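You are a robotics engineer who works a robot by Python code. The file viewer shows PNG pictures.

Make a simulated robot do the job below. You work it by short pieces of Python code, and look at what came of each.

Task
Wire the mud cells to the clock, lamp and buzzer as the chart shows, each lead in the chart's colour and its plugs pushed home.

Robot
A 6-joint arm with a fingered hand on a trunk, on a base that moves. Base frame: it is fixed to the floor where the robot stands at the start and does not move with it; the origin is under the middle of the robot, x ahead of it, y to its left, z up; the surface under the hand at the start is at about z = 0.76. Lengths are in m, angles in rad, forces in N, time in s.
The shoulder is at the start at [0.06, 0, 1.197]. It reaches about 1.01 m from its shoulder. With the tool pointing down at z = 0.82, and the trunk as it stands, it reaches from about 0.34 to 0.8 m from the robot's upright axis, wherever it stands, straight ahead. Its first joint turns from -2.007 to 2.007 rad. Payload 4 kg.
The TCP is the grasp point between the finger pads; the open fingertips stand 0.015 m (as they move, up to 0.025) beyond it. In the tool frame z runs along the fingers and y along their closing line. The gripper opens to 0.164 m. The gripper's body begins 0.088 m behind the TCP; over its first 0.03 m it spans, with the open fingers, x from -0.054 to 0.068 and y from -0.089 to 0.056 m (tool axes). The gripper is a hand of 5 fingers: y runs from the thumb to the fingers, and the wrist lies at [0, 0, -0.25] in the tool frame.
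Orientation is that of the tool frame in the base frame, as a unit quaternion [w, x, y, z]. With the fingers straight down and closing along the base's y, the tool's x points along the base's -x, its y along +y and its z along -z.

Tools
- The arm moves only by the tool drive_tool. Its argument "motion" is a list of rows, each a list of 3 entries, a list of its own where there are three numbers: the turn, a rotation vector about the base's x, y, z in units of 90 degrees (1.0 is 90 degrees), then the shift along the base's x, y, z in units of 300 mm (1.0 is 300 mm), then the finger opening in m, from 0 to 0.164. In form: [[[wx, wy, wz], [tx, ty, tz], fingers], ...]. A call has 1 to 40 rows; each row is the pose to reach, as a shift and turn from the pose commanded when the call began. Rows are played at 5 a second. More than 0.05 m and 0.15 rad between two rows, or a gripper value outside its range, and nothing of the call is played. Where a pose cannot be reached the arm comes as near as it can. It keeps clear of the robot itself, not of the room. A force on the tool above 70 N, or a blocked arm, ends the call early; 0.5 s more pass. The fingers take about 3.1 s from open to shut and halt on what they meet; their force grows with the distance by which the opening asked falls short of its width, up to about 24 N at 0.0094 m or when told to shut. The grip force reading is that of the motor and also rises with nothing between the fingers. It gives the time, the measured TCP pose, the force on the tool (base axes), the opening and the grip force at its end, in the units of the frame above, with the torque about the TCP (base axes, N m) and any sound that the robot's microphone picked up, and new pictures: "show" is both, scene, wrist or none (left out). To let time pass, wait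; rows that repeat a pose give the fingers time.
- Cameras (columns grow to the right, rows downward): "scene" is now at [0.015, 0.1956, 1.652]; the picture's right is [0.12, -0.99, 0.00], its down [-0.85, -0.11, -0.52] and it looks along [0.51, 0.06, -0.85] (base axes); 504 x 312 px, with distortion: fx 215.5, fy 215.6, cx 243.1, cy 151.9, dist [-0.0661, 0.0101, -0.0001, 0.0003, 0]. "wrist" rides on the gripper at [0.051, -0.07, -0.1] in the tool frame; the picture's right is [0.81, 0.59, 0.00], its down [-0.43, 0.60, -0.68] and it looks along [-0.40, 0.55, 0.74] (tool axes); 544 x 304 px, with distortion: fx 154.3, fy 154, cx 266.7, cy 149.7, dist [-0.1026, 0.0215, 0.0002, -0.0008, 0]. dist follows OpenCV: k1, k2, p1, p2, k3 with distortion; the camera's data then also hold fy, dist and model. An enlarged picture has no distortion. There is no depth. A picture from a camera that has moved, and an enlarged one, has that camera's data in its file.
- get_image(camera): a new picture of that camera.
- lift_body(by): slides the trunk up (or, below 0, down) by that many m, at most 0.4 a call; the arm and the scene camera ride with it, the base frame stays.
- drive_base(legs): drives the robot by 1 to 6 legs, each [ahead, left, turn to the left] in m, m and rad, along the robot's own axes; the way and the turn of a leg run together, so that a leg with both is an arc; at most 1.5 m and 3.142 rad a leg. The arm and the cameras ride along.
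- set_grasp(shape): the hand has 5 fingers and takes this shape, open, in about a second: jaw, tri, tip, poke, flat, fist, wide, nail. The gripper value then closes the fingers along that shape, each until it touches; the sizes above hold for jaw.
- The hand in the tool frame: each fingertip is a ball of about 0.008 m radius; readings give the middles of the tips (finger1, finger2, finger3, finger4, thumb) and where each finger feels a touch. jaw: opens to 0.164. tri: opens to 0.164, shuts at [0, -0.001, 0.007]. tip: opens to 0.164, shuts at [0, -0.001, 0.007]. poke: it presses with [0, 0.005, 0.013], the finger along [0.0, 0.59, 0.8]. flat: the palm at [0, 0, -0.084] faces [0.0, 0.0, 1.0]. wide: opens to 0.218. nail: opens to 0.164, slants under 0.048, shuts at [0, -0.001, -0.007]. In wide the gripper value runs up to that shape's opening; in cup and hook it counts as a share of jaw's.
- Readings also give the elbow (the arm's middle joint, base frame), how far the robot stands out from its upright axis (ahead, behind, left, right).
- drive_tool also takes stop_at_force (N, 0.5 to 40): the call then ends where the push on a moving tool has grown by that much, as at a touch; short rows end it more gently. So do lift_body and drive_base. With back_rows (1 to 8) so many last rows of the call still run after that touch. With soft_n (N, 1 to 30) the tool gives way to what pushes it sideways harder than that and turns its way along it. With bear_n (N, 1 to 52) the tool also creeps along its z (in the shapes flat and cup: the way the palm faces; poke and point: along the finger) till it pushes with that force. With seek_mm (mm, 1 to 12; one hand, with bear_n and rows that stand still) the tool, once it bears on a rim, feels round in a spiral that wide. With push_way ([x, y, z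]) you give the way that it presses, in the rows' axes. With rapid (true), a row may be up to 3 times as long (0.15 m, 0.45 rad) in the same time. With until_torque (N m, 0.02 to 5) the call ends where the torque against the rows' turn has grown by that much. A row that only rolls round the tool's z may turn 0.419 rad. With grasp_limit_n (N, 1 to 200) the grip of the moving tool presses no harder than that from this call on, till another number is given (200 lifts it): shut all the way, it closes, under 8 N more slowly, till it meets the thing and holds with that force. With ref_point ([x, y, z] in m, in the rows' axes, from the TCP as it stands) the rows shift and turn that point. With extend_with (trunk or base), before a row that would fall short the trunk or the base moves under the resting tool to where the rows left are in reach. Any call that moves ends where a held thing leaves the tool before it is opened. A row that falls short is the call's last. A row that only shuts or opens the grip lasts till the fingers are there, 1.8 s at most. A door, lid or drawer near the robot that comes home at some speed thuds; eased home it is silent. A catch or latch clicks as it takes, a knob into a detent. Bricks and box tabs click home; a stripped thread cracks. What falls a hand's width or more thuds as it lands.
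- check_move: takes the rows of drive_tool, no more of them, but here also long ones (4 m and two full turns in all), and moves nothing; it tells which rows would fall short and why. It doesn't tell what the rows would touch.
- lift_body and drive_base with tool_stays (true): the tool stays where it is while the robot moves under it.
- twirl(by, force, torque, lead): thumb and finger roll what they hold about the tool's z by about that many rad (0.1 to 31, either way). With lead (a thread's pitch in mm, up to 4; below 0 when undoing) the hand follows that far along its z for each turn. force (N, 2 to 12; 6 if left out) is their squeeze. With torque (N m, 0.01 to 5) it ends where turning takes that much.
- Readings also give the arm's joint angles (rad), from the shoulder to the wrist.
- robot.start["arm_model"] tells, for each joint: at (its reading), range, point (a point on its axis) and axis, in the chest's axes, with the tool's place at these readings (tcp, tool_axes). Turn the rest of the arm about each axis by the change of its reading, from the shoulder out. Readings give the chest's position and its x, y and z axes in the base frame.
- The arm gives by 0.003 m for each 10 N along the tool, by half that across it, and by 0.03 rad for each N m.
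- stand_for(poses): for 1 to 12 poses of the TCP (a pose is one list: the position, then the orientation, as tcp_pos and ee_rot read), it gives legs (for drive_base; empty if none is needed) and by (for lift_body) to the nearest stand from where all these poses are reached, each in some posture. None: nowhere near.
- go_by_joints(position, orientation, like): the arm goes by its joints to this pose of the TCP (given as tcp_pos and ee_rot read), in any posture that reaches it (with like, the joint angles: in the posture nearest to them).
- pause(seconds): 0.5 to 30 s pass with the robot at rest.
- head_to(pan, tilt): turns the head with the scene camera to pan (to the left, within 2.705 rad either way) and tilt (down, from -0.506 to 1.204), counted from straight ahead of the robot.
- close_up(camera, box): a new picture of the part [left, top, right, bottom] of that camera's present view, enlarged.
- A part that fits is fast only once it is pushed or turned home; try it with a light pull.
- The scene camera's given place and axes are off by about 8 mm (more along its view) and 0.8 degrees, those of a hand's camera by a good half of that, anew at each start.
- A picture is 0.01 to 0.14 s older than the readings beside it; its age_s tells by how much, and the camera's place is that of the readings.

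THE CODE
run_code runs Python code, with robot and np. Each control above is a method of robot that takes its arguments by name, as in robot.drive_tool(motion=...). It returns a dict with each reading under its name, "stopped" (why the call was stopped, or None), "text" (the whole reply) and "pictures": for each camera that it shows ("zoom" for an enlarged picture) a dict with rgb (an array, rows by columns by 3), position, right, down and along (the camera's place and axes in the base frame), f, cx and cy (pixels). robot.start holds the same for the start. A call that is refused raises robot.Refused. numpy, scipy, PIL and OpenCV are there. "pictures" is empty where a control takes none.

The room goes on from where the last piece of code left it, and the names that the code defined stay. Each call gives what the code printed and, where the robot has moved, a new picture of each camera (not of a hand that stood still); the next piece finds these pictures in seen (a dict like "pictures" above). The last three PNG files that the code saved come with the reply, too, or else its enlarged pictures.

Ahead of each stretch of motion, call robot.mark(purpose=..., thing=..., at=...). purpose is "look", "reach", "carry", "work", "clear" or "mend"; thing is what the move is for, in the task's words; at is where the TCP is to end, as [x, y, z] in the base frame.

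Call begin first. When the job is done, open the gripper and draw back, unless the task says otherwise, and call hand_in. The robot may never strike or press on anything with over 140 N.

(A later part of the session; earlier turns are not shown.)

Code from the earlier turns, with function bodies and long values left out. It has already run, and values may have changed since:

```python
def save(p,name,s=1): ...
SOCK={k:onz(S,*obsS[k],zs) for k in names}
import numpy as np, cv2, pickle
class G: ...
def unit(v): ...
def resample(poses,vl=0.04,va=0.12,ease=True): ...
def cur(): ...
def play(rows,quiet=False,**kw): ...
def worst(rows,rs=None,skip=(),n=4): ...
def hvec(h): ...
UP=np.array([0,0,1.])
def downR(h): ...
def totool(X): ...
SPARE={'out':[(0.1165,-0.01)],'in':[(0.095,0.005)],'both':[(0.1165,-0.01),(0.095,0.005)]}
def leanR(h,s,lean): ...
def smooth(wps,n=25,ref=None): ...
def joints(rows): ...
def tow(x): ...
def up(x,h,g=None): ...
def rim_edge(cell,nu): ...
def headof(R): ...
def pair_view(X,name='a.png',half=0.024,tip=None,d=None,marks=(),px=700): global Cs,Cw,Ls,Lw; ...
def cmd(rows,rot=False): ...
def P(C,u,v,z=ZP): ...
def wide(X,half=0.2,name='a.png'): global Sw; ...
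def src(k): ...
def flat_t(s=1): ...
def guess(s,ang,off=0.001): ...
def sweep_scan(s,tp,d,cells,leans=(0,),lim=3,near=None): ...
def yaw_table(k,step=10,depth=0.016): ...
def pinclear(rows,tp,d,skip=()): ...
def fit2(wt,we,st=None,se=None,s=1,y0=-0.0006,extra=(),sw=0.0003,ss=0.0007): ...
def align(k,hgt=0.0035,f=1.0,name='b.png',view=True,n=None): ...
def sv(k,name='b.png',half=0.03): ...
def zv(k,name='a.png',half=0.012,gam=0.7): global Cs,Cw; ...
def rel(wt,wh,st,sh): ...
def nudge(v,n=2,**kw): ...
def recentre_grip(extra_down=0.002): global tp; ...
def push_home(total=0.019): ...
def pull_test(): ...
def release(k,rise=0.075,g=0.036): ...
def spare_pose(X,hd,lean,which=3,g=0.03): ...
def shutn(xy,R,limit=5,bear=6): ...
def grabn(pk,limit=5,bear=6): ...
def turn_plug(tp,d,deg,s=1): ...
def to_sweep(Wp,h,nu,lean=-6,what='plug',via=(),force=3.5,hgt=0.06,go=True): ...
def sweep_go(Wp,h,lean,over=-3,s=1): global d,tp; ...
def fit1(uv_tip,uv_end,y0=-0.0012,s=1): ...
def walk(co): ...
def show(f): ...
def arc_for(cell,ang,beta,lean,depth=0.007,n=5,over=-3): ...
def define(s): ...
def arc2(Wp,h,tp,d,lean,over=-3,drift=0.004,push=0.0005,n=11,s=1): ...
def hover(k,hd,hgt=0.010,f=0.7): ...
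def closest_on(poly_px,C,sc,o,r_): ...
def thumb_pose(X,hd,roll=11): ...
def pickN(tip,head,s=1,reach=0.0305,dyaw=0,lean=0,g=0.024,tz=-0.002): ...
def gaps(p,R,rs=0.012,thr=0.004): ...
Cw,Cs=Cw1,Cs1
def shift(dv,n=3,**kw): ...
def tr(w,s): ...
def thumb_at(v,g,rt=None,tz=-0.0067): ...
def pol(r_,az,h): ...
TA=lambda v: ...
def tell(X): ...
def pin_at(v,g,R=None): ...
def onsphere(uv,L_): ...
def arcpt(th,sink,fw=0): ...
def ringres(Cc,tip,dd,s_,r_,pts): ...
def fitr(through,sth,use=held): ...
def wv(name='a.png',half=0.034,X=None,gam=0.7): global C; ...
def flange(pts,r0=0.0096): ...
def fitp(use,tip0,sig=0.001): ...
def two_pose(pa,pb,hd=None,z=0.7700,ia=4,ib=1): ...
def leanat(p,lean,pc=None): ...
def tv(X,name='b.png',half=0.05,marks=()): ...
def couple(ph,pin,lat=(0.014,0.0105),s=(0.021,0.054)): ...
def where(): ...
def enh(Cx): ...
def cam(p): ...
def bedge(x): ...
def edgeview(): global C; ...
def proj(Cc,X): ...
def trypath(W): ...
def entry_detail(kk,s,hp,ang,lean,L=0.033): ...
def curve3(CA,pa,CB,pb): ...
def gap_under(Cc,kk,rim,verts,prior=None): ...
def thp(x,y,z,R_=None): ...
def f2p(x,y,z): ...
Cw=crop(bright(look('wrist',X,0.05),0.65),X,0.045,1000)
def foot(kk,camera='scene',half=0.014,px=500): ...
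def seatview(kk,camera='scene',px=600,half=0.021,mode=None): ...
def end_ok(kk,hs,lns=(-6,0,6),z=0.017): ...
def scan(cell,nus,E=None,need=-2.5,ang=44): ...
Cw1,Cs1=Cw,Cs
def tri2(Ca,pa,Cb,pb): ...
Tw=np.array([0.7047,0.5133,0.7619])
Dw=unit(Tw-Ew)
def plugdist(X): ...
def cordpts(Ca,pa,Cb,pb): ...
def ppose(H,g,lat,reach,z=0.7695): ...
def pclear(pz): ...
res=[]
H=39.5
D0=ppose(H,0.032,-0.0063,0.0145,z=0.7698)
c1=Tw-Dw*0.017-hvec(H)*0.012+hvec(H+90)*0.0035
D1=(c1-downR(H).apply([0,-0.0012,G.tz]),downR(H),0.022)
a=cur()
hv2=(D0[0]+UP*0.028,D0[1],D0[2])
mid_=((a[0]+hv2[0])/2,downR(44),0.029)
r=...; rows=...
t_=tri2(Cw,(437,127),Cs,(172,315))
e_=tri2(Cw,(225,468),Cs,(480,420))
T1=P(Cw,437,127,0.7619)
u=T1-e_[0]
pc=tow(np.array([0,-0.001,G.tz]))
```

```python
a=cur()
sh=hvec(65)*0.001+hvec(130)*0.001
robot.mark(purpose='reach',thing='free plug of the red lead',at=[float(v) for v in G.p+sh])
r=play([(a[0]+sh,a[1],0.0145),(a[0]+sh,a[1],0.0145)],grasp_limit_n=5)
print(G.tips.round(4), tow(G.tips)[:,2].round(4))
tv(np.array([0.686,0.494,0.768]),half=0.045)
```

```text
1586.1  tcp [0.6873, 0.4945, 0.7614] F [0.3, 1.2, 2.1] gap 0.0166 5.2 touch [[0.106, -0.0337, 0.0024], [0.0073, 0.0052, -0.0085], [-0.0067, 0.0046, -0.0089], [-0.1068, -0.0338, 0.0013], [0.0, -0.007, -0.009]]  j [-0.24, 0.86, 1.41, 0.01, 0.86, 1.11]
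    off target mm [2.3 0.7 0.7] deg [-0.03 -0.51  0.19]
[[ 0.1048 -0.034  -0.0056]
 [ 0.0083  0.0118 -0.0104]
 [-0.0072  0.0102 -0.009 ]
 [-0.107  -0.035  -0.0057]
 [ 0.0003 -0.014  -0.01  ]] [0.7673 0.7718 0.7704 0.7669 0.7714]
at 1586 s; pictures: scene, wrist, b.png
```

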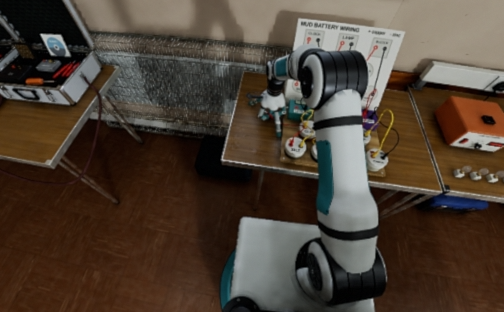

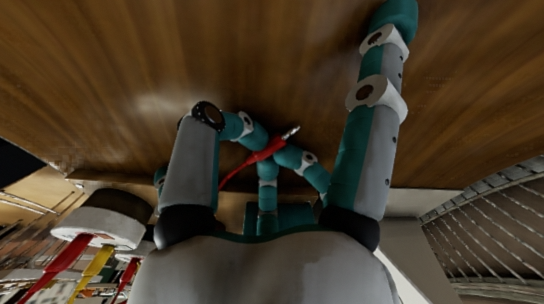

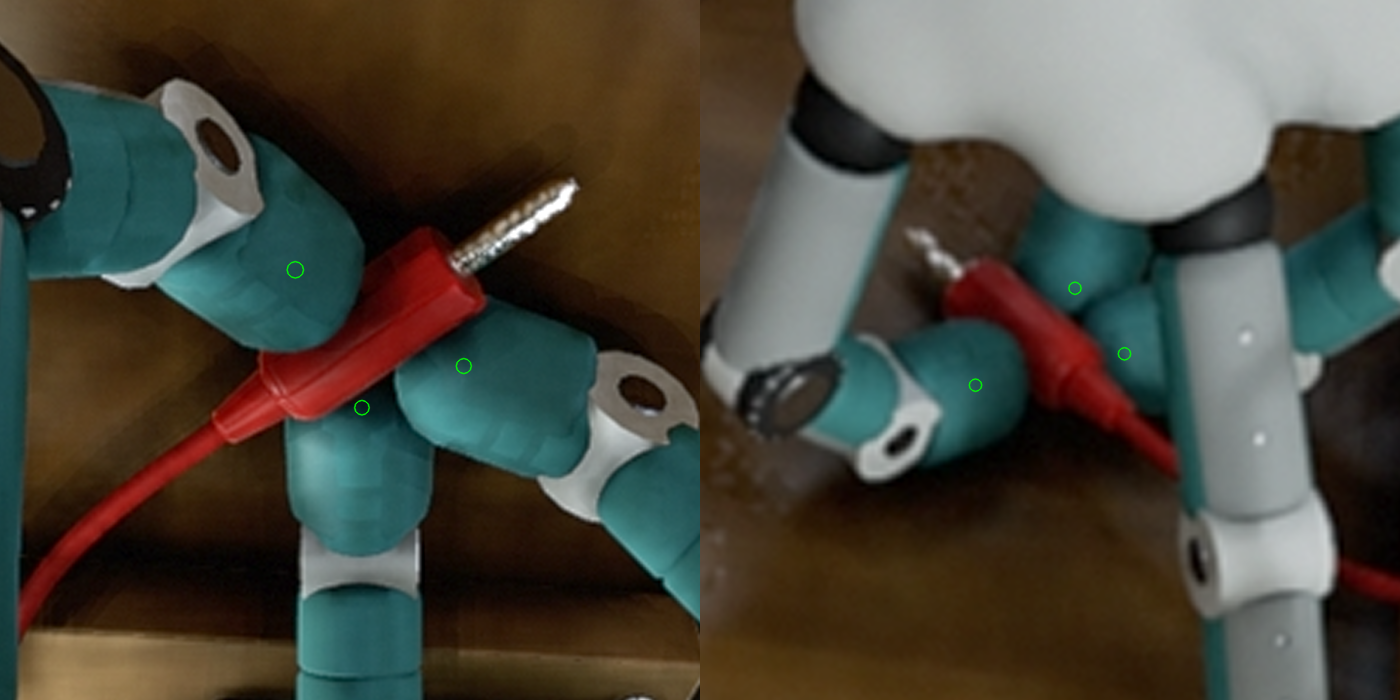

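```python
t_=tri2(Cw,(576,184),Cs,(209,232)); e_=tri2(Cw,(222,428),Cs,(428,415)); print(t_,e_)
u=t_[0]-e_[0]; print(np.linalg.norm(u),np.degrees(np.arctan2(u[1],u[0])),np.degrees(np.arcsin(-u[2]/np.linalg.norm(u))))
tp=totool(t_[0]); d=G.R.inv().apply(unit(u)); print(tp,d)
C=Cw
tp,d=fitR({'bot':[(432,228),(487,300)],'sh':[(262,352),(310,420)],'bb':[(260,372),(290,418)],'be':[(213,415),(234,444)]},pts=[(0,(576,184))])
wv()
```

```text
(array([0.711 , 0.5183, 0.7647]), np.float64(0.0006147328567453384)) (array([0.67  , 0.4816, 0.7717]), np.float64(0.001290591216287948))
0.05553482739293673 41.88446622097497 7.30918344439175
[ 0.0335 -0.0032 -0.0032] [ 0.9909 -0.0364  0.1298]
tip [ 0.034  -0.0028 -0.0023] down 8.7 side -1.2 pinch [-0.0002 -0.0021 -0.0075] reach 0.0347 offs 2.3 rms 1.81 tips [np.float64(0.0147), np.float64(0.0122), np.float64(0.0121)]
at 1586 s; pictures: a.png
```

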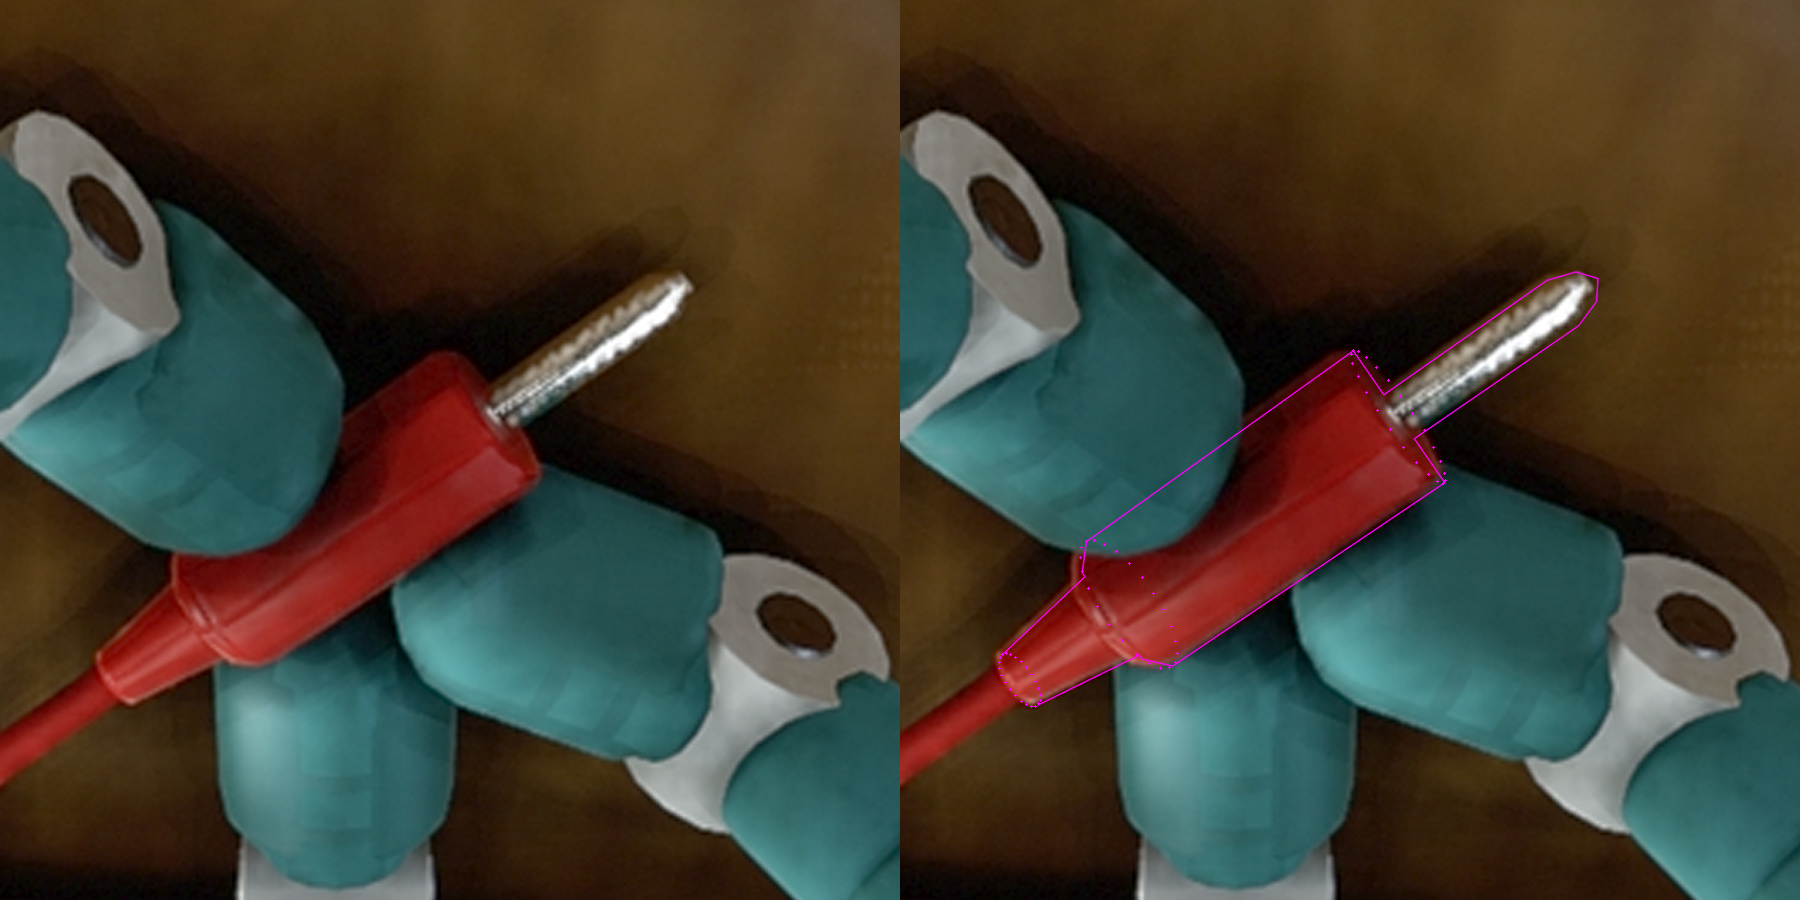

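```python
robot.mark(purpose='reach',thing='free plug of the red lead',at=[float(v) for v in G.p])
good=shutn(G.cpos[:2].copy(),G.cRt,limit=5,bear=4.5)
print(G.tips.round(4),G.p)
wv()
```

```text
shut 1587.2 gap 0.0149 5.1 z [0.7665 0.7724 0.7717 0.7668 0.7718] [[0.1044, -0.033, 0.003], [0.0076, 0.0053, -0.0071], [-0.0091, 0.0041, -0.0095], [-0.1037, -0.0326, 0.002], [-0.0003, -0.007, -0.0096]] [-0.62, 0.36, 4.85]
   eased 1588.5 gap 0.0141 force 5.0 [[0.008, 0.0051, -0.0077], [-0.0078, 0.0051, -0.0079], [0.0, -0.0077, -0.0077]] GOOD
[[ 0.1023 -0.0334 -0.0018]
 [ 0.0082  0.0113 -0.0096]
 [-0.0084  0.0108 -0.0077]
 [-0.0945 -0.0316  0.0024]
 [-0.0007 -0.0144 -0.0089]] [0.6858 0.4956 0.7753]
at 1588 s; pictures: scene, wrist, a.png
```

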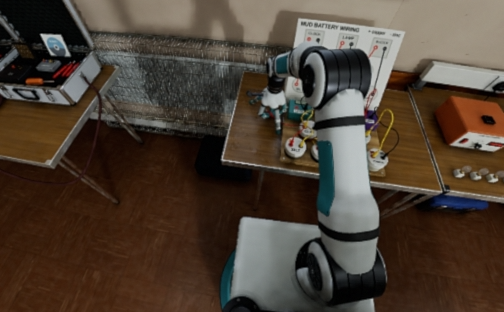

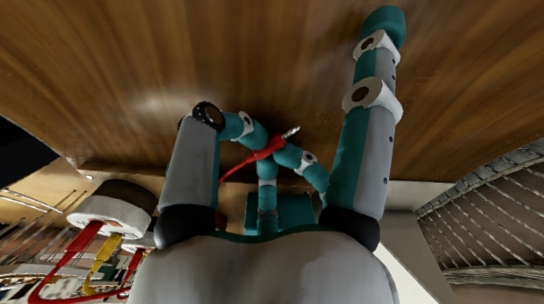

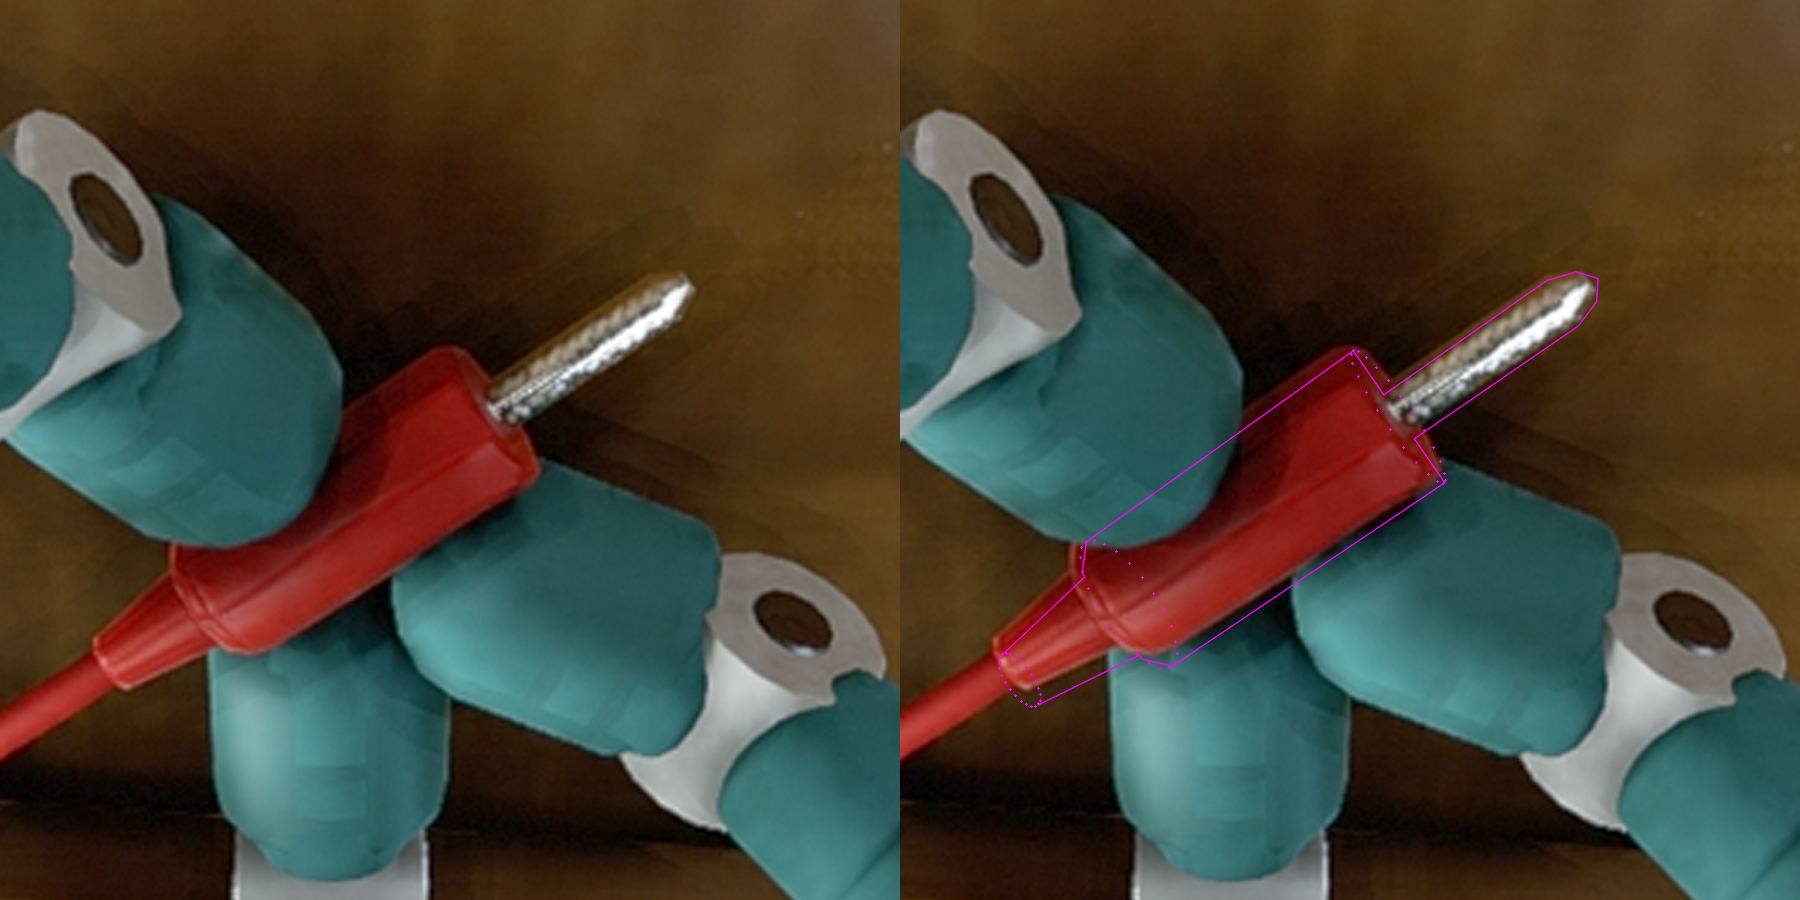

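```python
tp,d=fitR({'bot':[(452,348),(540,470)],'sh':[(170,545),(250,654)],'bb':[(172,570),(222,648)],'be':[(94,645),(126,690)]},pts=[(0,(693,284))])
wv()
k='CLOCK+'
print(SOCK[k],SOCK['CLOCK-'],G.done)
G.spare='now'
for x in (0.676,0.69,0.705):
  for lean in (16,24,30):
    for dH in (12,20):
      for ang in (30,40):
        DP=dab3('CLAY',90,lean,ang=ang,A=0.0185,dH=dH,E=np.array([x,0.4187,0.8197]))
        w=worst(DP,rs=0.014)
        print(x,lean,dH,ang,[(a,b,c) for a,b,c,_ in w[:3]])
for nu in (50,70):
  for A in (0.0185,0.020):
    DP=dab3('SILT',nu,16,ang=45,A=A,dH=11); print('SILT',nu,A,worst(DP,rs=0.014)[:3])
print(rim_edge('SILT',60))
```

```text
tip [ 0.0341 -0.0027 -0.0026] down 6.5 side -0.7 pinch [-0.0003 -0.0023 -0.0065] reach 0.0346 offs 2.2 rms 1.54 tips [np.float64(0.0142), np.float64(0.013), np.float64(0.0124)]
[0.6986 0.3878 0.821 ] [0.6971 0.3499 0.821 ] ['LOAM-', 'LAMP-', 'SAND+', 'SAND-', 'LOAM+', 'OCHRE+', 'BUZZER+', 'OCHRE-', 'CHALK+', 'CHALK-', 'BUZZER-', 'PEAT+', 'PEAT-', 'LAMP+', 'CLOCK-', 'CLAY-', 'CLAY+', 'SILT-', 'SILT+']
0.676 16 12 30 [(-4.4, 'CLOCK', 'fin2'), (6.0, 'table', 'spare0'), (19.2, 'plug CLOCK-', 'spare3')]
0.676 16 12 40 [(-6.3, 'CLOCK', 'fin2'), (3.3, 'table', 'spare0'), (18.7, 'plug CLOCK-', 'spare3')]
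0.676 16 20 30 [(-0.9, 'CLOCK', 'fin2'), (6.0, 'table', 'spare0'), (9.5, 'plug CLOCK-', 'spare3')]
0.676 16 20 40 [(-3.2, 'CLOCK', 'spare3'), (3.3, 'table', 'spare0'), (9.1, 'plug CLOCK-', 'spare3')]
0.676 24 12 30 [(-8.4, 'table', 'spare0'), (-4.4, 'CLOCK', 'fin2'), (20.1, 'plug CLOCK-', 'spare3')]
0.676 24 12 40 [(-10.8, 'table', 'spare0'), (-6.6, 'CLOCK', 'fin2'), (17.8, 'board', 'tip1')]
0.676 24 20 30 [(-8.4, 'table', 'spare0'), (-0.9, 'CLOCK', 'fin2'), (10.6, 'plug CLOCK-', 'spare3')]
0.676 24 20 40 [(-10.8, 'table', 'spare0'), (-3.0, 'CLOCK', 'fin2'), (9.9, 'plug CLOCK-', 'spare3')]
0.676 30 12 30 [(-18.5, 'table', 'spare0'), (-4.3, 'CLOCK', 'fin2'), (18.1, 'board', 'tip1')]
0.676 30 12 40 [(-20.6, 'table', 'spare0'), (-6.8, 'CLOCK', 'fin2'), (15.6, 'board', 'tip1')]
0.676 30 20 30 [(-18.5, 'table', 'spare0'), (-0.8, 'CLOCK', 'fin2'), (10.9, 'plug CLOCK-', 'spare3')]
0.676 30 20 40 [(-20.6, 'table', 'spare0'), (-3.2, 'CLOCK', 'fin2'), (10.7, 'plug CLOCK-', 'spare3')]
0.69 16 12 30 [(-3.9, 'CLOCK', 'fin2'), (5.2, 'plug CLOCK-', 'spare3'), (6.0, 'table', 'spare0')]
0.69 16 12 40 [(-5.8, 'CLOCK', 'fin2'), (3.3, 'table', 'spare0'), (4.7, 'plug CLOCK-', 'spare3')]
0.69 16 20 30 [(-4.3, 'plug CLOCK-', 'spare3'), (-1.1, 'CLOCK', 'tip4'), (6.0, 'table', 'spare0')]
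0.69 16 20 40 [(-4.8, 'plug CLOCK-', 'spare3'), (-3.2, 'CLOCK', 'spare3'), (3.3, 'table', 'spare0')]
0.69 24 12 30 [(-8.4, 'table', 'spare0'), (-3.8, 'CLOCK', 'fin2'), (6.1, 'plug CLOCK-', 'spare3')]
0.69 24 12 40 [(-10.8, 'table', 'spare0'), (-6.1, 'CLOCK', 'fin2'), (5.7, 'plug CLOCK-', 'spare3')]
0.69 24 20 30 [(-8.4, 'table', 'spare0'), (-3.4, 'plug CLOCK-', 'spare3'), (-2.4, 'CLOCK', 'tip4')]
0.69 24 20 40 [(-10.8, 'table', 'spare0'), (-4.5, 'CLOCK', 'tip4'), (-3.8, 'plug CLOCK-', 'spare3')]
0.69 30 12 30 [(-18.5, 'table', 'spare0'), (-3.8, 'CLOCK', 'fin2'), (6.9, 'plug CLOCK-', 'spare3')]
0.69 30 12 40 [(-20.6, 'table', 'spare0'), (-6.3, 'CLOCK', 'fin2'), (6.6, 'plug CLOCK-', 'spare3')]
0.69 30 20 30 [(-18.5, 'table', 'spare0'), (-3.5, 'CLOCK', 'tip4'), (-2.6, 'plug CLOCK-', 'spare3')]
0.69 30 20 40 [(-20.6, 'table', 'spare0'), (-5.8, 'CLOCK', 'tip4'), (-2.9, 'plug CLOCK-', 'spare3')]
0.705 16 12 30 [(-9.7, 'plug CLOCK-', 'spare3'), (-3.3, 'CLOCK', 'fin2'), (6.0, 'table', 'spare0')]
0.705 16 12 40 [(-10.2, 'plug CLOCK-', 'spare3'), (-5.2, 'CLOCK', 'fin2'), (3.3, 'table', 'spare0')]
0.705 16 20 30 [(-12.9, 'plug CLOCK-', 'spare3'), (-4.8, 'CLOCK', 'fin4'), (6.0, 'table', 'spare0')]
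0.705 16 20 40 [(-12.9, 'plug CLOCK-', 'spare3'), (-6.6, 'CLOCK', 'fin4'), (3.3, 'table', 'spare0')]
0.705 24 12 30 [(-8.9, 'plug CLOCK-', 'spare3'), (-8.4, 'table', 'spare0'), (-3.2, 'CLOCK', 'fin2')]
0.705 24 12 40 [(-10.8, 'table', 'spare0'), (-9.1, 'plug CLOCK-', 'spare3'), (-5.5, 'CLOCK', 'fin2')]
0.705 24 20 30 [(-14.0, 'plug CLOCK-', 'spare3'), (-8.4, 'table', 'spare0'), (-5.6, 'CLOCK', 'fin4')]
0.705 24 20 40 [(-14.0, 'plug CLOCK-', 'spare3'), (-10.8, 'table', 'spare0'), (-7.8, 'CLOCK', 'fin4')]
0.705 30 12 30 [(-18.5, 'table', 'spare0'), (-8.0, 'plug CLOCK-', 'spare3'), (-3.2, 'CLOCK', 'fin2')]
0.705 30 12 40 [(-20.6, 'table', 'spare0'), (-8.3, 'plug CLOCK-', 'spare3'), (-5.7, 'CLOCK', 'fin2')]
0.705 30 20 30 [(-18.5, 'table', 'spare0'), (-14.0, 'plug CLOCK-', 'spare3'), (-6.4, 'CLOCK', 'fin4')]
0.705 30 20 40 [(-20.6, 'table', 'spare0'), (-14.0, 'plug CLOCK-', 'spare3'), (-8.8, 'CLOCK', 'fin4')]
SILT 50 0.0185 [(-1.0, 'SILT', 'tip2', 8), (2.6, 'plug SILT+', 'spare3', 8), (3.5, 'table', 'spare0', 8)]
SILT 50 0.02 [(-0.4, 'SILT', 'tip2', 8), (1.1, 'plug SILT+', 'spare3', 8), (2.2, 'table', 'spare0', 8)]
SILT 70 0.0185 [(-1.0, 'SILT', 'tip2', 8), (3.5, 'table', 'spare0', 8), (3.9, 'plug SILT-', 'spare3', 8)]
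SILT 70 0.02 [(-0.4, 'SILT', 'tip2', 8), (2.2, 'table', 'spare0', 8), (3.7, 'plug SILT+', 'spare3', 8)]
[0.5207 0.426  0.821 ]
at 1588 s; pictures: a.png
```

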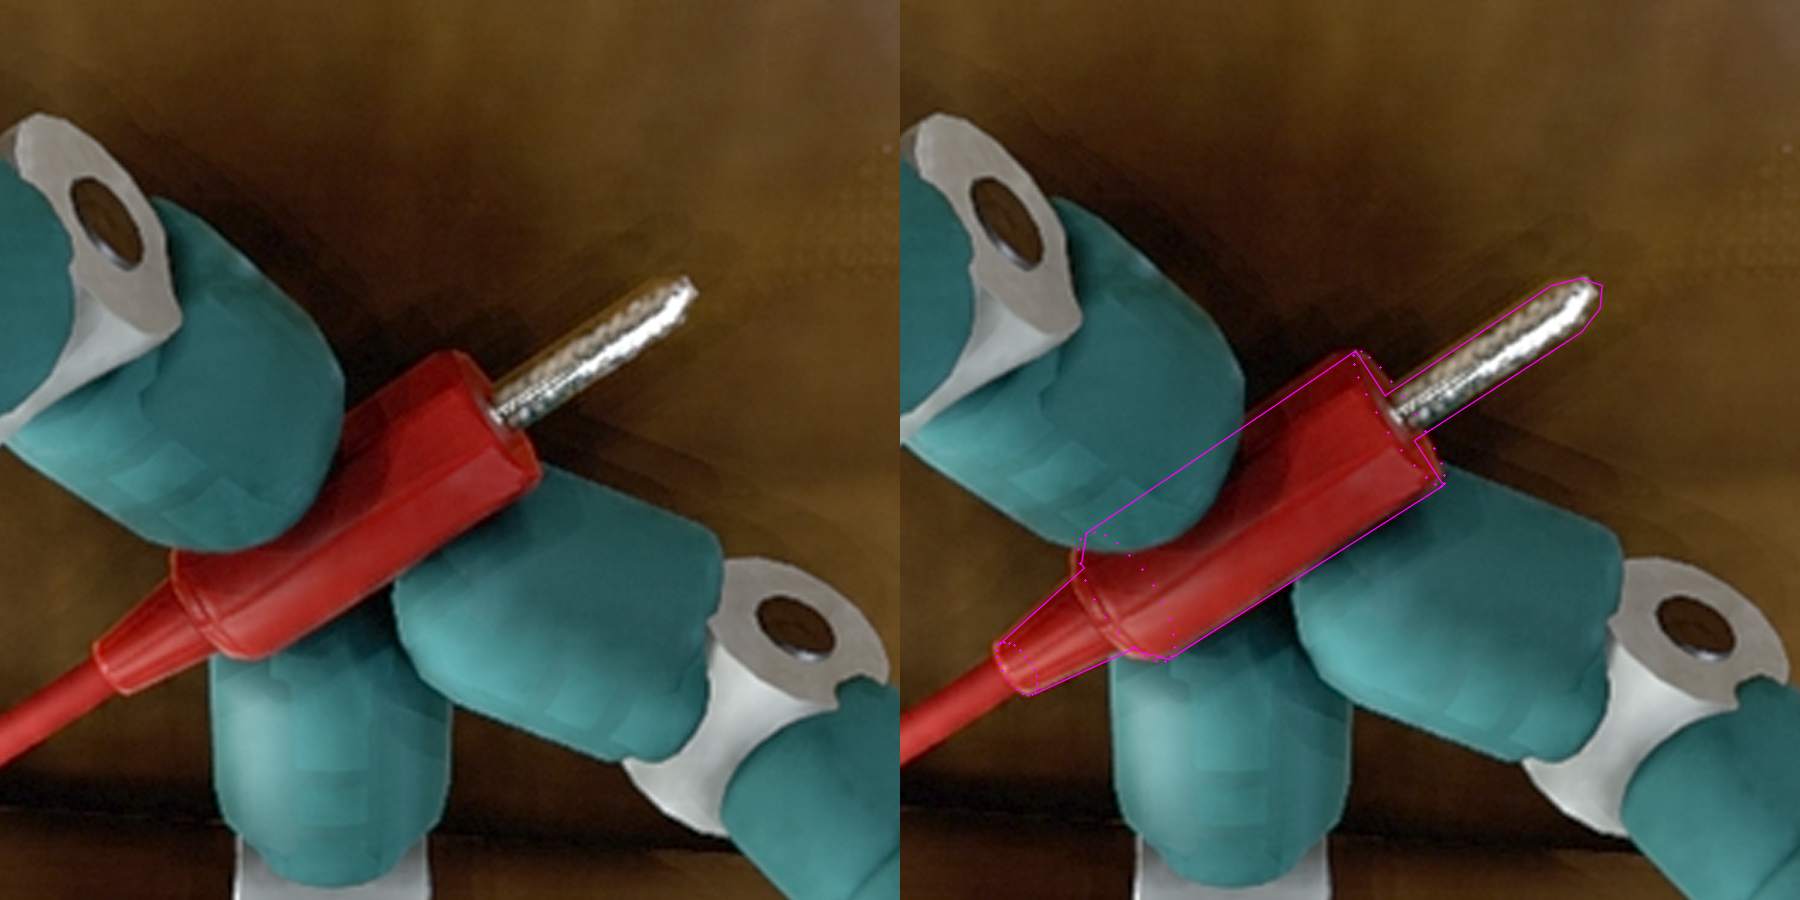

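```python
G.spare='now'
res=[]
for x in (0.671,0.674,0.677):
  for lean in (14,16,18,20):
    for dH in (18,22,26,30):
      for ang in (26,32):
        DP=dab3('CLAY',87.7,lean,ang=ang,A=0.0185,dH=dH,E=np.array([x,0.4187-(x-0.6666)*0.04,0.8197]),n=4)
        w=worst(DP,rs=0.014)
        res.append((ang,w[0][0],x,lean,dH,[(a,b,c) for a,b,c,_ in w[:4]]))
for ang in (26,32):
    for x in sorted([y for y in res if y[0]==ang],key=lambda y:-y[1])[:8]: print(x)
tp0,d0=tp.copy(),d.copy()
pc=np.array([-0.0003,-0.002,-0.0068])
for tilt in (28,):
    d=np.array([np.cos(np.radians(tilt)),0,np.sin(np.radians(tilt))]); tp=pc+d*0.034
    print('tilt',tilt); pose_scan((28,34),(90,100,110,120,130))
tp,d=tp0,d0
show(rimview); show(stand3); show(start4); show(down5); show(over5); show(off5); show(rel)
```

```text
(26, 2.6, 0.671, 18, 30, [(2.6, 'CLOCK', 'fin2'), (3.5, 'table', 'spare0'), (5.3, 'plug CLOCK-', 'spare3'), (24.6, 'board', 'tip1')])
(26, 2.4, 0.674, 18, 30, [(2.4, 'plug CLOCK-', 'spare3'), (2.5, 'CLOCK', 'fin2'), (3.5, 'table', 'spare0'), (24.6, 'board', 'tip1')])
(26, 0.9, 0.671, 18, 26, [(0.9, 'CLOCK', 'fin2'), (3.5, 'table', 'spare0'), (10.2, 'plug CLOCK-', 'spare3'), (24.7, 'board', 'tip1')])
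(26, 0.9, 0.674, 18, 26, [(0.9, 'CLOCK', 'fin2'), (3.5, 'table', 'spare0'), (7.3, 'plug CLOCK-', 'spare3'), (24.7, 'board', 'tip1')])
(26, 0.9, 0.677, 18, 26, [(0.9, 'CLOCK', 'fin2'), (3.5, 'table', 'spare0'), (4.4, 'plug CLOCK-', 'spare3'), (24.7, 'board', 'tip1')])
(26, 0.7, 0.671, 16, 26, [(0.7, 'CLOCK', 'spare3'), (7.2, 'table', 'spare0'), (10.0, 'plug CLOCK-', 'spare3'), (25.6, 'board', 'tip1')])
(26, 0.7, 0.671, 16, 30, [(0.7, 'CLOCK', 'spare3'), (5.0, 'plug CLOCK-', 'spare3'), (7.2, 'table', 'spare0'), (25.5, 'board', 'tip1')])
(26, 0.7, 0.674, 16, 26, [(0.7, 'CLOCK', 'spare3'), (7.1, 'plug CLOCK-', 'spare3'), (7.2, 'table', 'spare0'), (25.6, 'board', 'tip1')])
(32, 1.6, 0.671, 18, 30, [(1.6, 'CLOCK', 'fin2'), (1.8, 'table', 'spare0'), (5.0, 'plug CLOCK-', 'spare3'), (22.8, 'board', 'tip1')])
(32, 1.6, 0.674, 18, 30, [(1.6, 'CLOCK', 'fin2'), (1.8, 'table', 'spare0'), (2.1, 'plug CLOCK-', 'spare3'), (22.8, 'board', 'tip1')])
(32, -0.0, 0.671, 18, 26, [(-0.0, 'CLOCK', 'fin2'), (1.8, 'table', 'spare0'), (10.0, 'plug CLOCK-', 'spare3'), (22.8, 'board', 'tip1')])
(32, -0.0, 0.674, 18, 26, [(-0.0, 'CLOCK', 'fin2'), (1.8, 'table', 'spare0'), (7.1, 'plug CLOCK-', 'spare3'), (22.8, 'board', 'tip1')])
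(32, -0.0, 0.677, 18, 26, [(-0.0, 'CLOCK', 'fin2'), (1.8, 'table', 'spare0'), (4.2, 'plug CLOCK-', 'spare3'), (22.8, 'board', 'tip1')])
(32, -0.7, 0.677, 18, 30, [(-0.7, 'plug CLOCK-', 'spare3'), (1.5, 'CLOCK', 'tip4'), (1.8, 'table', 'spare0'), (22.8, 'board', 'tip1')])
(32, -1.0, 0.671, 16, 26, [(-1.0, 'CLOCK', 'spare3'), (5.5, 'table', 'spare0'), (9.8, 'plug CLOCK-', 'spare3'), (23.7, 'board', 'tip1')])
(32, -1.0, 0.671, 16, 30, [(-1.0, 'CLOCK', 'spare3'), (4.8, 'plug CLOCK-', 'spare3'), (5.5, 'table', 'spare0'), (23.6, 'board', 'tip1')])
tilt 28
lean 28 slant 56 90(h90): 4 pCLOCK-/tip2, up 17 CLOCK/fin1, see 6 | 100(h100): 4 pCLOCK-/tip4, up 17 CLOCK/fin1, see 14 | 110(h109): 2 pCLOCK-/tip4, up 17 CLOCK/fin1, see 6 | 120(h119): -0 pCLOCK-/tip4, up 17 CLOCK/fin1, see -9 | 130(h130): -4 pCLOCK-/tip4, up 14 pCLOCK-/tip4, see -6
lean 34 slant 62 90(h90): 6 pCLOCK-/tip2, up 15 CLOCK/fin1, see 1 | 100(h100): 7 pCLOCK-/tip4, up 15 CLOCK/fin1, see 8 | 110(h109): 5 pCLOCK-/tip4, up 13 board/spare0, see 14 | 120(h120): 3 pCLOCK-/tip4, up 8 board/spare0, see 3 | 130(h130): -0 pCLOCK-/tip4, up 8 board/spare0, see -4
def rimview () : nu=G.dab['nu']; cell=G.dab['cell']; X=tow((tp-(d*0.03))); Lw=bright(look('wrist',X,0.05),0.7); C=crop(Lw,X,0.045,900); im=outline(C,tow(tp),G.R.apply(d)); if_false (cell in CELLS)>L502; L348: for (-45, -30, -15, 0, 15, 30, 45); x=it; mark(im,C,(((mid(cell)+G.ow)+(hvec((nu+x))*0.0385))-(UP*0.0015))); >L348; L498: L502: save(im,'b.png'); return

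def stand3 (th1=81, z1=-0.0046, dg=0.0008, shift=(0, 0, 0), gam=0.7, dyaw=0) : a=cur(); b=((a[0]+np.array(shift,float)),a[1],0.0); pc=pinch_of(tp,d); gq=round((G.r['finger_gap']-dg),4); rows=arc_const(th1,z1=z1,g=gq,base=b); n=len(rows); o=[]; L278: for enumerate(rows); U=it; i=U0; U=U1; p_=U0; R_=U1; g_=U2; Rn=(Rot.from_rotvec((UP*np.radians(((dyaw*(i+1))/n))))*R_); o.append((((p_+R_.apply(pc))-Rn.apply(pc)),Rn,g_)); >L278; L526: rows=o; G.spare='out'; print('   ',gq,worst(rows,rs=0.012)[:3]); G.spare='now'; L740: for []; v=it; append float(v); >L740; L772: v=rows[-1][0]; ?(purpose=robot.mark,thing='work',at=('stand the plug up in '+k.replace('-','−'))); if_false np.any(shift)>L844; >L846; L844: L846: pre=[]; r=play((((pre+[((b[0]-(UP*0.0004)),a[1],gq)])+rows)+([rows[-1]]*2)),stop_at_force=5,grasp_limit_n=4.5); print('   ',r.get('mean force'),G.tips.round(4).tolist()); big(gam); return r; [b]; v=?

def start4 (sd, down=0.0075, grip=7, gam=0.7) : a=cur(); sd=np.array(sd,float); L200: for []; v=it; append float(v); >L200; L232: v=((a[0]+sd)-(UP*down)); ?(purpose=robot.mark,thing='work',at=('push the plug into '+k.replace('-','−'))); L490: for []; z_=it; append (((a[0]+sd)-(UP*z_)),a[1],0.0); >L490; L546: z_=(0.0045,0.006,down,down,down); rows=(?+[(((a[0]+(sd*0.5))-(UP*0.0008)),a[1],gq),(((a[0]+(sd*0.9))-(UP*0.002)),a[1],gq),(((a[0]+sd)-(UP*0.003)),a[1],gq),(((a[0]+sd)-(UP*0.003)),a[1],0.0)]); G.spare='now'; print(worst(rows,rs=0.013)[:3]); r=play(rows,stop_at_force=7,grasp_limit_n=grip); print(r.get('mean force'),G.tips.round(4).tolist()); big(gam); return r; v=?

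def down5 (e, what, z=None, fwd=0.0003) : w=G.R.apply(d); u=unit((w*(1, 1, 0))); a=cur(); th=np.degrees(np.arcsin(-w[2])); if_not_none z>L272; >L274; L272: L274: z=z; s=(-e*(1, 1, 0)); t=(((u*fwd)+(UP*z))-e); L368: for []; x=it; append ((a[0]+x),a[1],0.0); >L368; L404: rows=((s-(u*0.0002)),((s+t)/2),t,t,t); x=np.interp(th,(50, 60, 70, 80),(-0.0008, -0.0017, -0.0026, -0.0036)); L524: for []; v=it; append float(v); >L524; L556: v=rows[-1][0]; ?(purpose=robot.mark,thing='carry',at=((what+' into ')+k.replace('-','−'))); r=play(rows,stop_at_force=3); print('   ',r.get('mean force'),'by the arm',((tow((tp-(d*0.0013)))-Harm)*1000).round(1)); zv(k,'a.png'); wv('b.png'); return r; x=?

def over5 (e, what, more=7.0, h=0.0022, dyaw=0, need=1.5) : w=G.R.apply(d); u=unit((w*(1, 1, 0))); a=cur(); pe=(tp-(d*0.0013)); T=(a[0]+a[1].apply(pe)); Harm=(tow(pe)-e); MAKE_FUNCTION; SET_FUNCTION_ATTRIBUTE; Rm=<code>; m=(UP*h); xs=[((e+((m-e)*np.array((0.4, 0.4, 0.1)))),0.34),((e+((m-e)*np.array((0.8, 0.8, 0.4)))),0.68),((m+(UP*0.0007)),1),(m,1),(m,1)]; L464: for []; U=it; x=U0; f=U1; append ((((T+x)-e)-Rm(f).apply(pe)),Rm(f),0.0); >L464; L558: ent=xs; x=(a,dyaw,more,u); f=?; G.spare='now'; w=worst(ent,rs=0.012); print('   ',w[:3],sight(ent[-1][0],ent[-1][1],(SOCK[k]+(UP*0.003)))[0]); if_false (w[0][0](<)need)>L784; print('NOT MOVED'); return; L784: L896: for []; v=it; append float(v); >L896; L928: v=ent[-1][0]; ?(purpose=robot.mark,thing='carry',at=((what+' into ')+k.replace('-','−'))); r=play(ent,stop_at_force=3); print('   by the arm',((tow(pe)-Harm)*1000).round(1)); zv(k,'a.png'); wv('b.png'); return r; f=?; x=?

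def off5 (wt, wh, red=True, Cc=None) : if_true Cc>L30; Cc; L30: Cc=Cw; append 0.821; F=flange(Cc,P(*[Cc]+wh,**),red); U=ray(*[Cc]+wt,**); o=U0; dr=U1; t=tow(tp); m=(o+(dr*((t-o)@dr))); e=((m-(G.R.apply(d)*0.0013))-F); print('   tip',((m-F)*1000).round(1),'off the ray',(np.linalg.norm((m-t))*1000).round(1),'e',(e*1000).round(1),'slant',np.degrees(np.arcsin(-G.R.apply(d)[2])).round(1)); return e

def rel (wt, wh, st, sh) : H=(SOCK[k]+G.ow); rs=[]; L144: for ((Cw,wt,wh),(Cs,((st[0]-700),st[1]),((sh[0]-700),sh[1]))); U=it; C=U0; t=U1; hh=U2; append H[2]; sh_=(H-onz(*[C]+hh,**)); U=ray(*[C]+t,**); o=U0; dr=U1; rs.append(((o+sh_),dr)); >L144; L270: U=tri(rs); X=U0; e=U1; print('tip - hole mm',((X-H)*1000).round(2),'miss',np.round((e[0]*1000),2),'model',((tow(tp)-H)*1000).round(1)); return (X-H)
at 1588 s; pictures: none, as the robot has not moved
```

```python
wide(np.array([0.63,0.38,0.84]),0.13,'a.png')
z=robot.close_up(camera='wrist',box=[0,140,340,304])['pictures']['zoom']
save(z['rgb'],'b.png')
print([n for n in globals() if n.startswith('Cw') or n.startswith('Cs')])
save(np.hstack([Cw1['rgb'],Cs1['rgb']]),'c.png')
```

```text
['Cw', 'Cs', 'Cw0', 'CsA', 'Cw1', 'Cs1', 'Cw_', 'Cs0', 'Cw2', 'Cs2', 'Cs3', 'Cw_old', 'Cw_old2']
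at 1588 s; pictures: a.png, b.png, c.png
```

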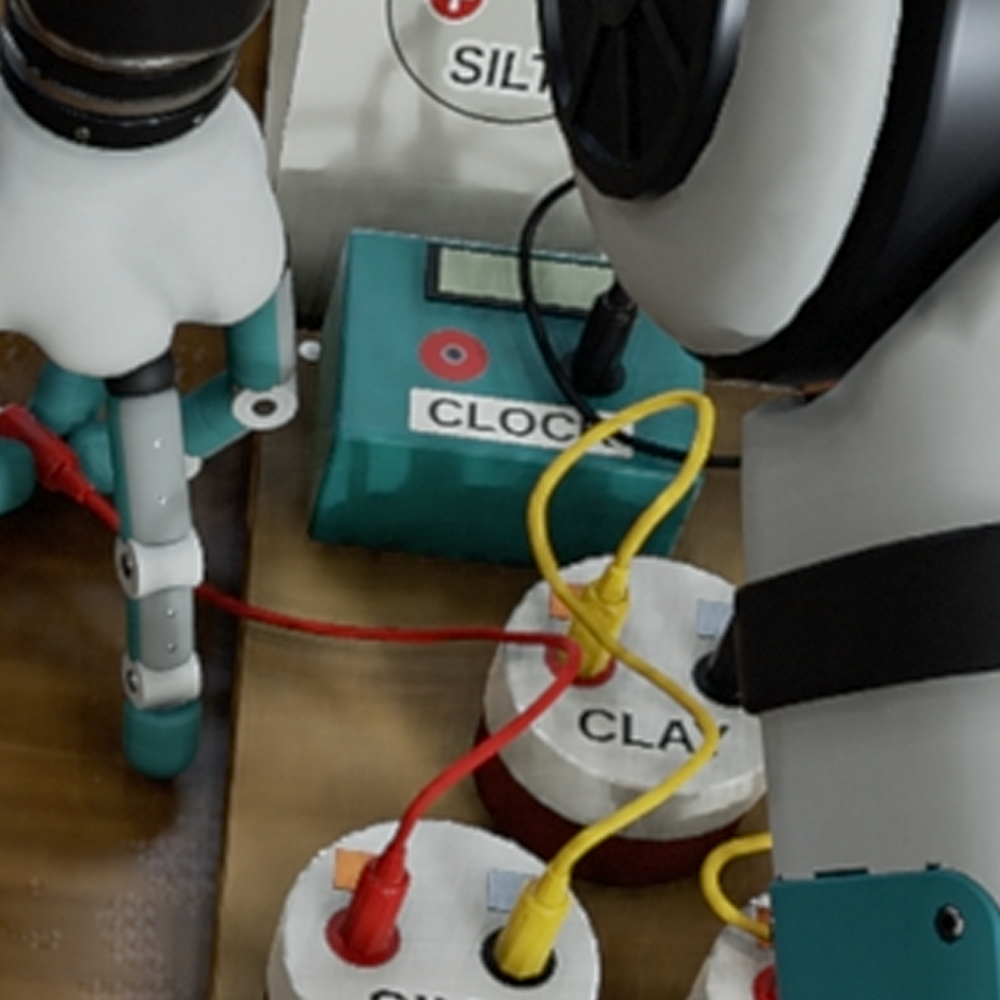

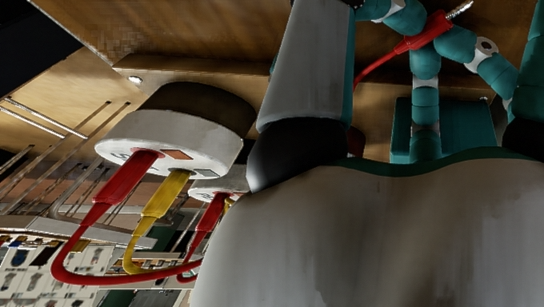

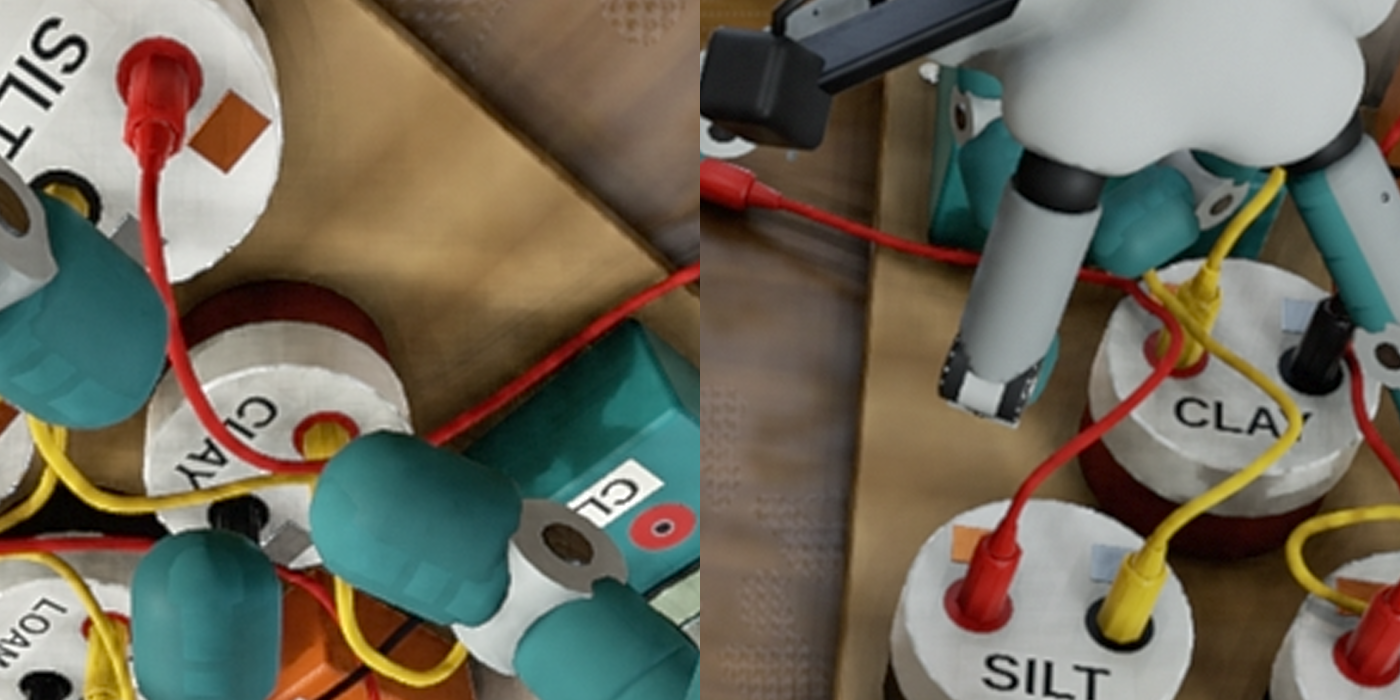

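```python
Ecl=np.array([0.6735,0.4187,0.8212])
G.dab=dict(cell='CLOCK',nu=87.7,lean=18,dH=28,ang=32)
DP=dab3('CLOCK',87.7,18,ang=32,A=0.018,dH=28,E=Ecl)
pre=up(DP[0],0.006)
a=cur()
W=[a,up(a,0.02),(np.array([0.682,0.503,0.83]),leanR(55,1,8),0.0),(np.array([0.672,0.495,0.865]),leanR(85,1,22),0.0),(np.array([0.664,0.462,0.875]),leanR(110,1,28),0.0),(pre[0]+np.array([0,0.004,0.035]),leanR(115.7,1,24),0.0),up(pre,0.012),pre]
pp=resample(smooth(W),vl=0.022,va=0.11)
G.spare='now'; j=joints(pp+DP); w=worst(pp[1:],rs=0.014); pc_=pinclear(pp[1:],tp,d)
print(len(pp),j['err'],j['step'],j['j6'],j['j7'],w,pc_,'| dab',worst(DP,rs=0.014)[:4], pre[0])
for p_ in pp: print(p_[0].round(3),round(headof(p_[1])),(p_[0]+p_[1].apply(G.tips[3])).round(3))
```

```text
18 0.0 [0.05, 0.04, 0.07, 0.07, 0.09, 0.1] (np.float64(0.8), np.float64(1.24)) (np.float64(0.1), np.float64(1.11)) [(5.9, 'plug CLOCK-', 'spare3', 15), (7.6, 'CLOCK', 'tip2', 16), (21.6, 'table', 'spare0', 16), (25.7, 'board', 'spare3', 0)] (20.3, 'CLOCK', 16) | dab [(0.8, 'CLOCK', 'fin2', 8), (3.7, 'table', 'spare0', 8), (4.9, 'plug CLOCK-', 'spare3', 8), (24.6, 'board', 'tip1', 8)] [0.6674 0.4329 0.8188]
[0.685 0.494 0.784] 40 [0.592 0.458 0.782]
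[0.685 0.495 0.8  ] 42 [0.593 0.456 0.8  ]
[0.683 0.498 0.813] 47 [0.596 0.45  0.817]
[0.682 0.501 0.824] 53 [0.6   0.445 0.833]
[0.681 0.501 0.833] 58 [0.604 0.439 0.845]
[0.679 0.501 0.84 ] 63 [0.609 0.432 0.857]
[0.677 0.499 0.846] 69 [0.615 0.425 0.867]
[0.676 0.498 0.853] 74 [0.62  0.419 0.878]
[0.674 0.496 0.859] 80 [0.627 0.413 0.888]
[0.672 0.492 0.864] 85 [0.633 0.406 0.896]
[0.67  0.486 0.867] 91 [0.64  0.398 0.903]
[0.668 0.479 0.87 ] 97 [0.647 0.389 0.907]
[0.666 0.471 0.872] 103 [0.655 0.38  0.912]
[0.665 0.461 0.872] 109 [0.663 0.37  0.913]
[0.666 0.446 0.861] 114 [0.672 0.354 0.9  ]
[0.667 0.435 0.844] 116 [0.677 0.341 0.876]
[0.667 0.433 0.827] 116 [0.678 0.338 0.854]
[0.667 0.433 0.819] 116 [0.678 0.338 0.846]
at 1588 s; pictures: none, as the robot has not moved
```

```python
robot.mark(purpose='carry',thing='second plug of the red lead to an edge to tilt it',at=[float(v) for v in pre[0]])
r=play(pp,grasp_limit_n=4.5)
print(G.tips.round(4))
wv('b.png',half=0.045)
pair_view(np.array([0.672,0.415,0.825]),half=0.05,name='a.png',marks=[Ecl-UP*0.002,np.array([0.6666,0.4184,0.8194])])
wide(np.array([0.63,0.38,0.84]),0.13,'c.png')
```

```text
1592.5  tcp [0.6695, 0.4329, 0.8176] F [0.3, 0.3, -0.2] gap 0.014 4.8 touch [None, [0.0066, 0.0052, -0.0077], [-0.0078, 0.0041, -0.0082], None, [-0.0001, -0.0063, -0.008]]  j [-0.27, 0.67, 1.62, -0.42, 0.84, 0.1]
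    off target mm [ 2.1 -0.  -1.2] deg [0.17 0.24 0.08]
[[ 0.1023 -0.0334 -0.0018]
 [ 0.0083  0.0124 -0.0085]
 [-0.0084  0.0108 -0.0077]
 [-0.0966 -0.0315  0.0028]
 [-0.0007 -0.0144 -0.0089]]
at 1592 s; pictures: scene, wrist, b.png, a.png, c.png
```

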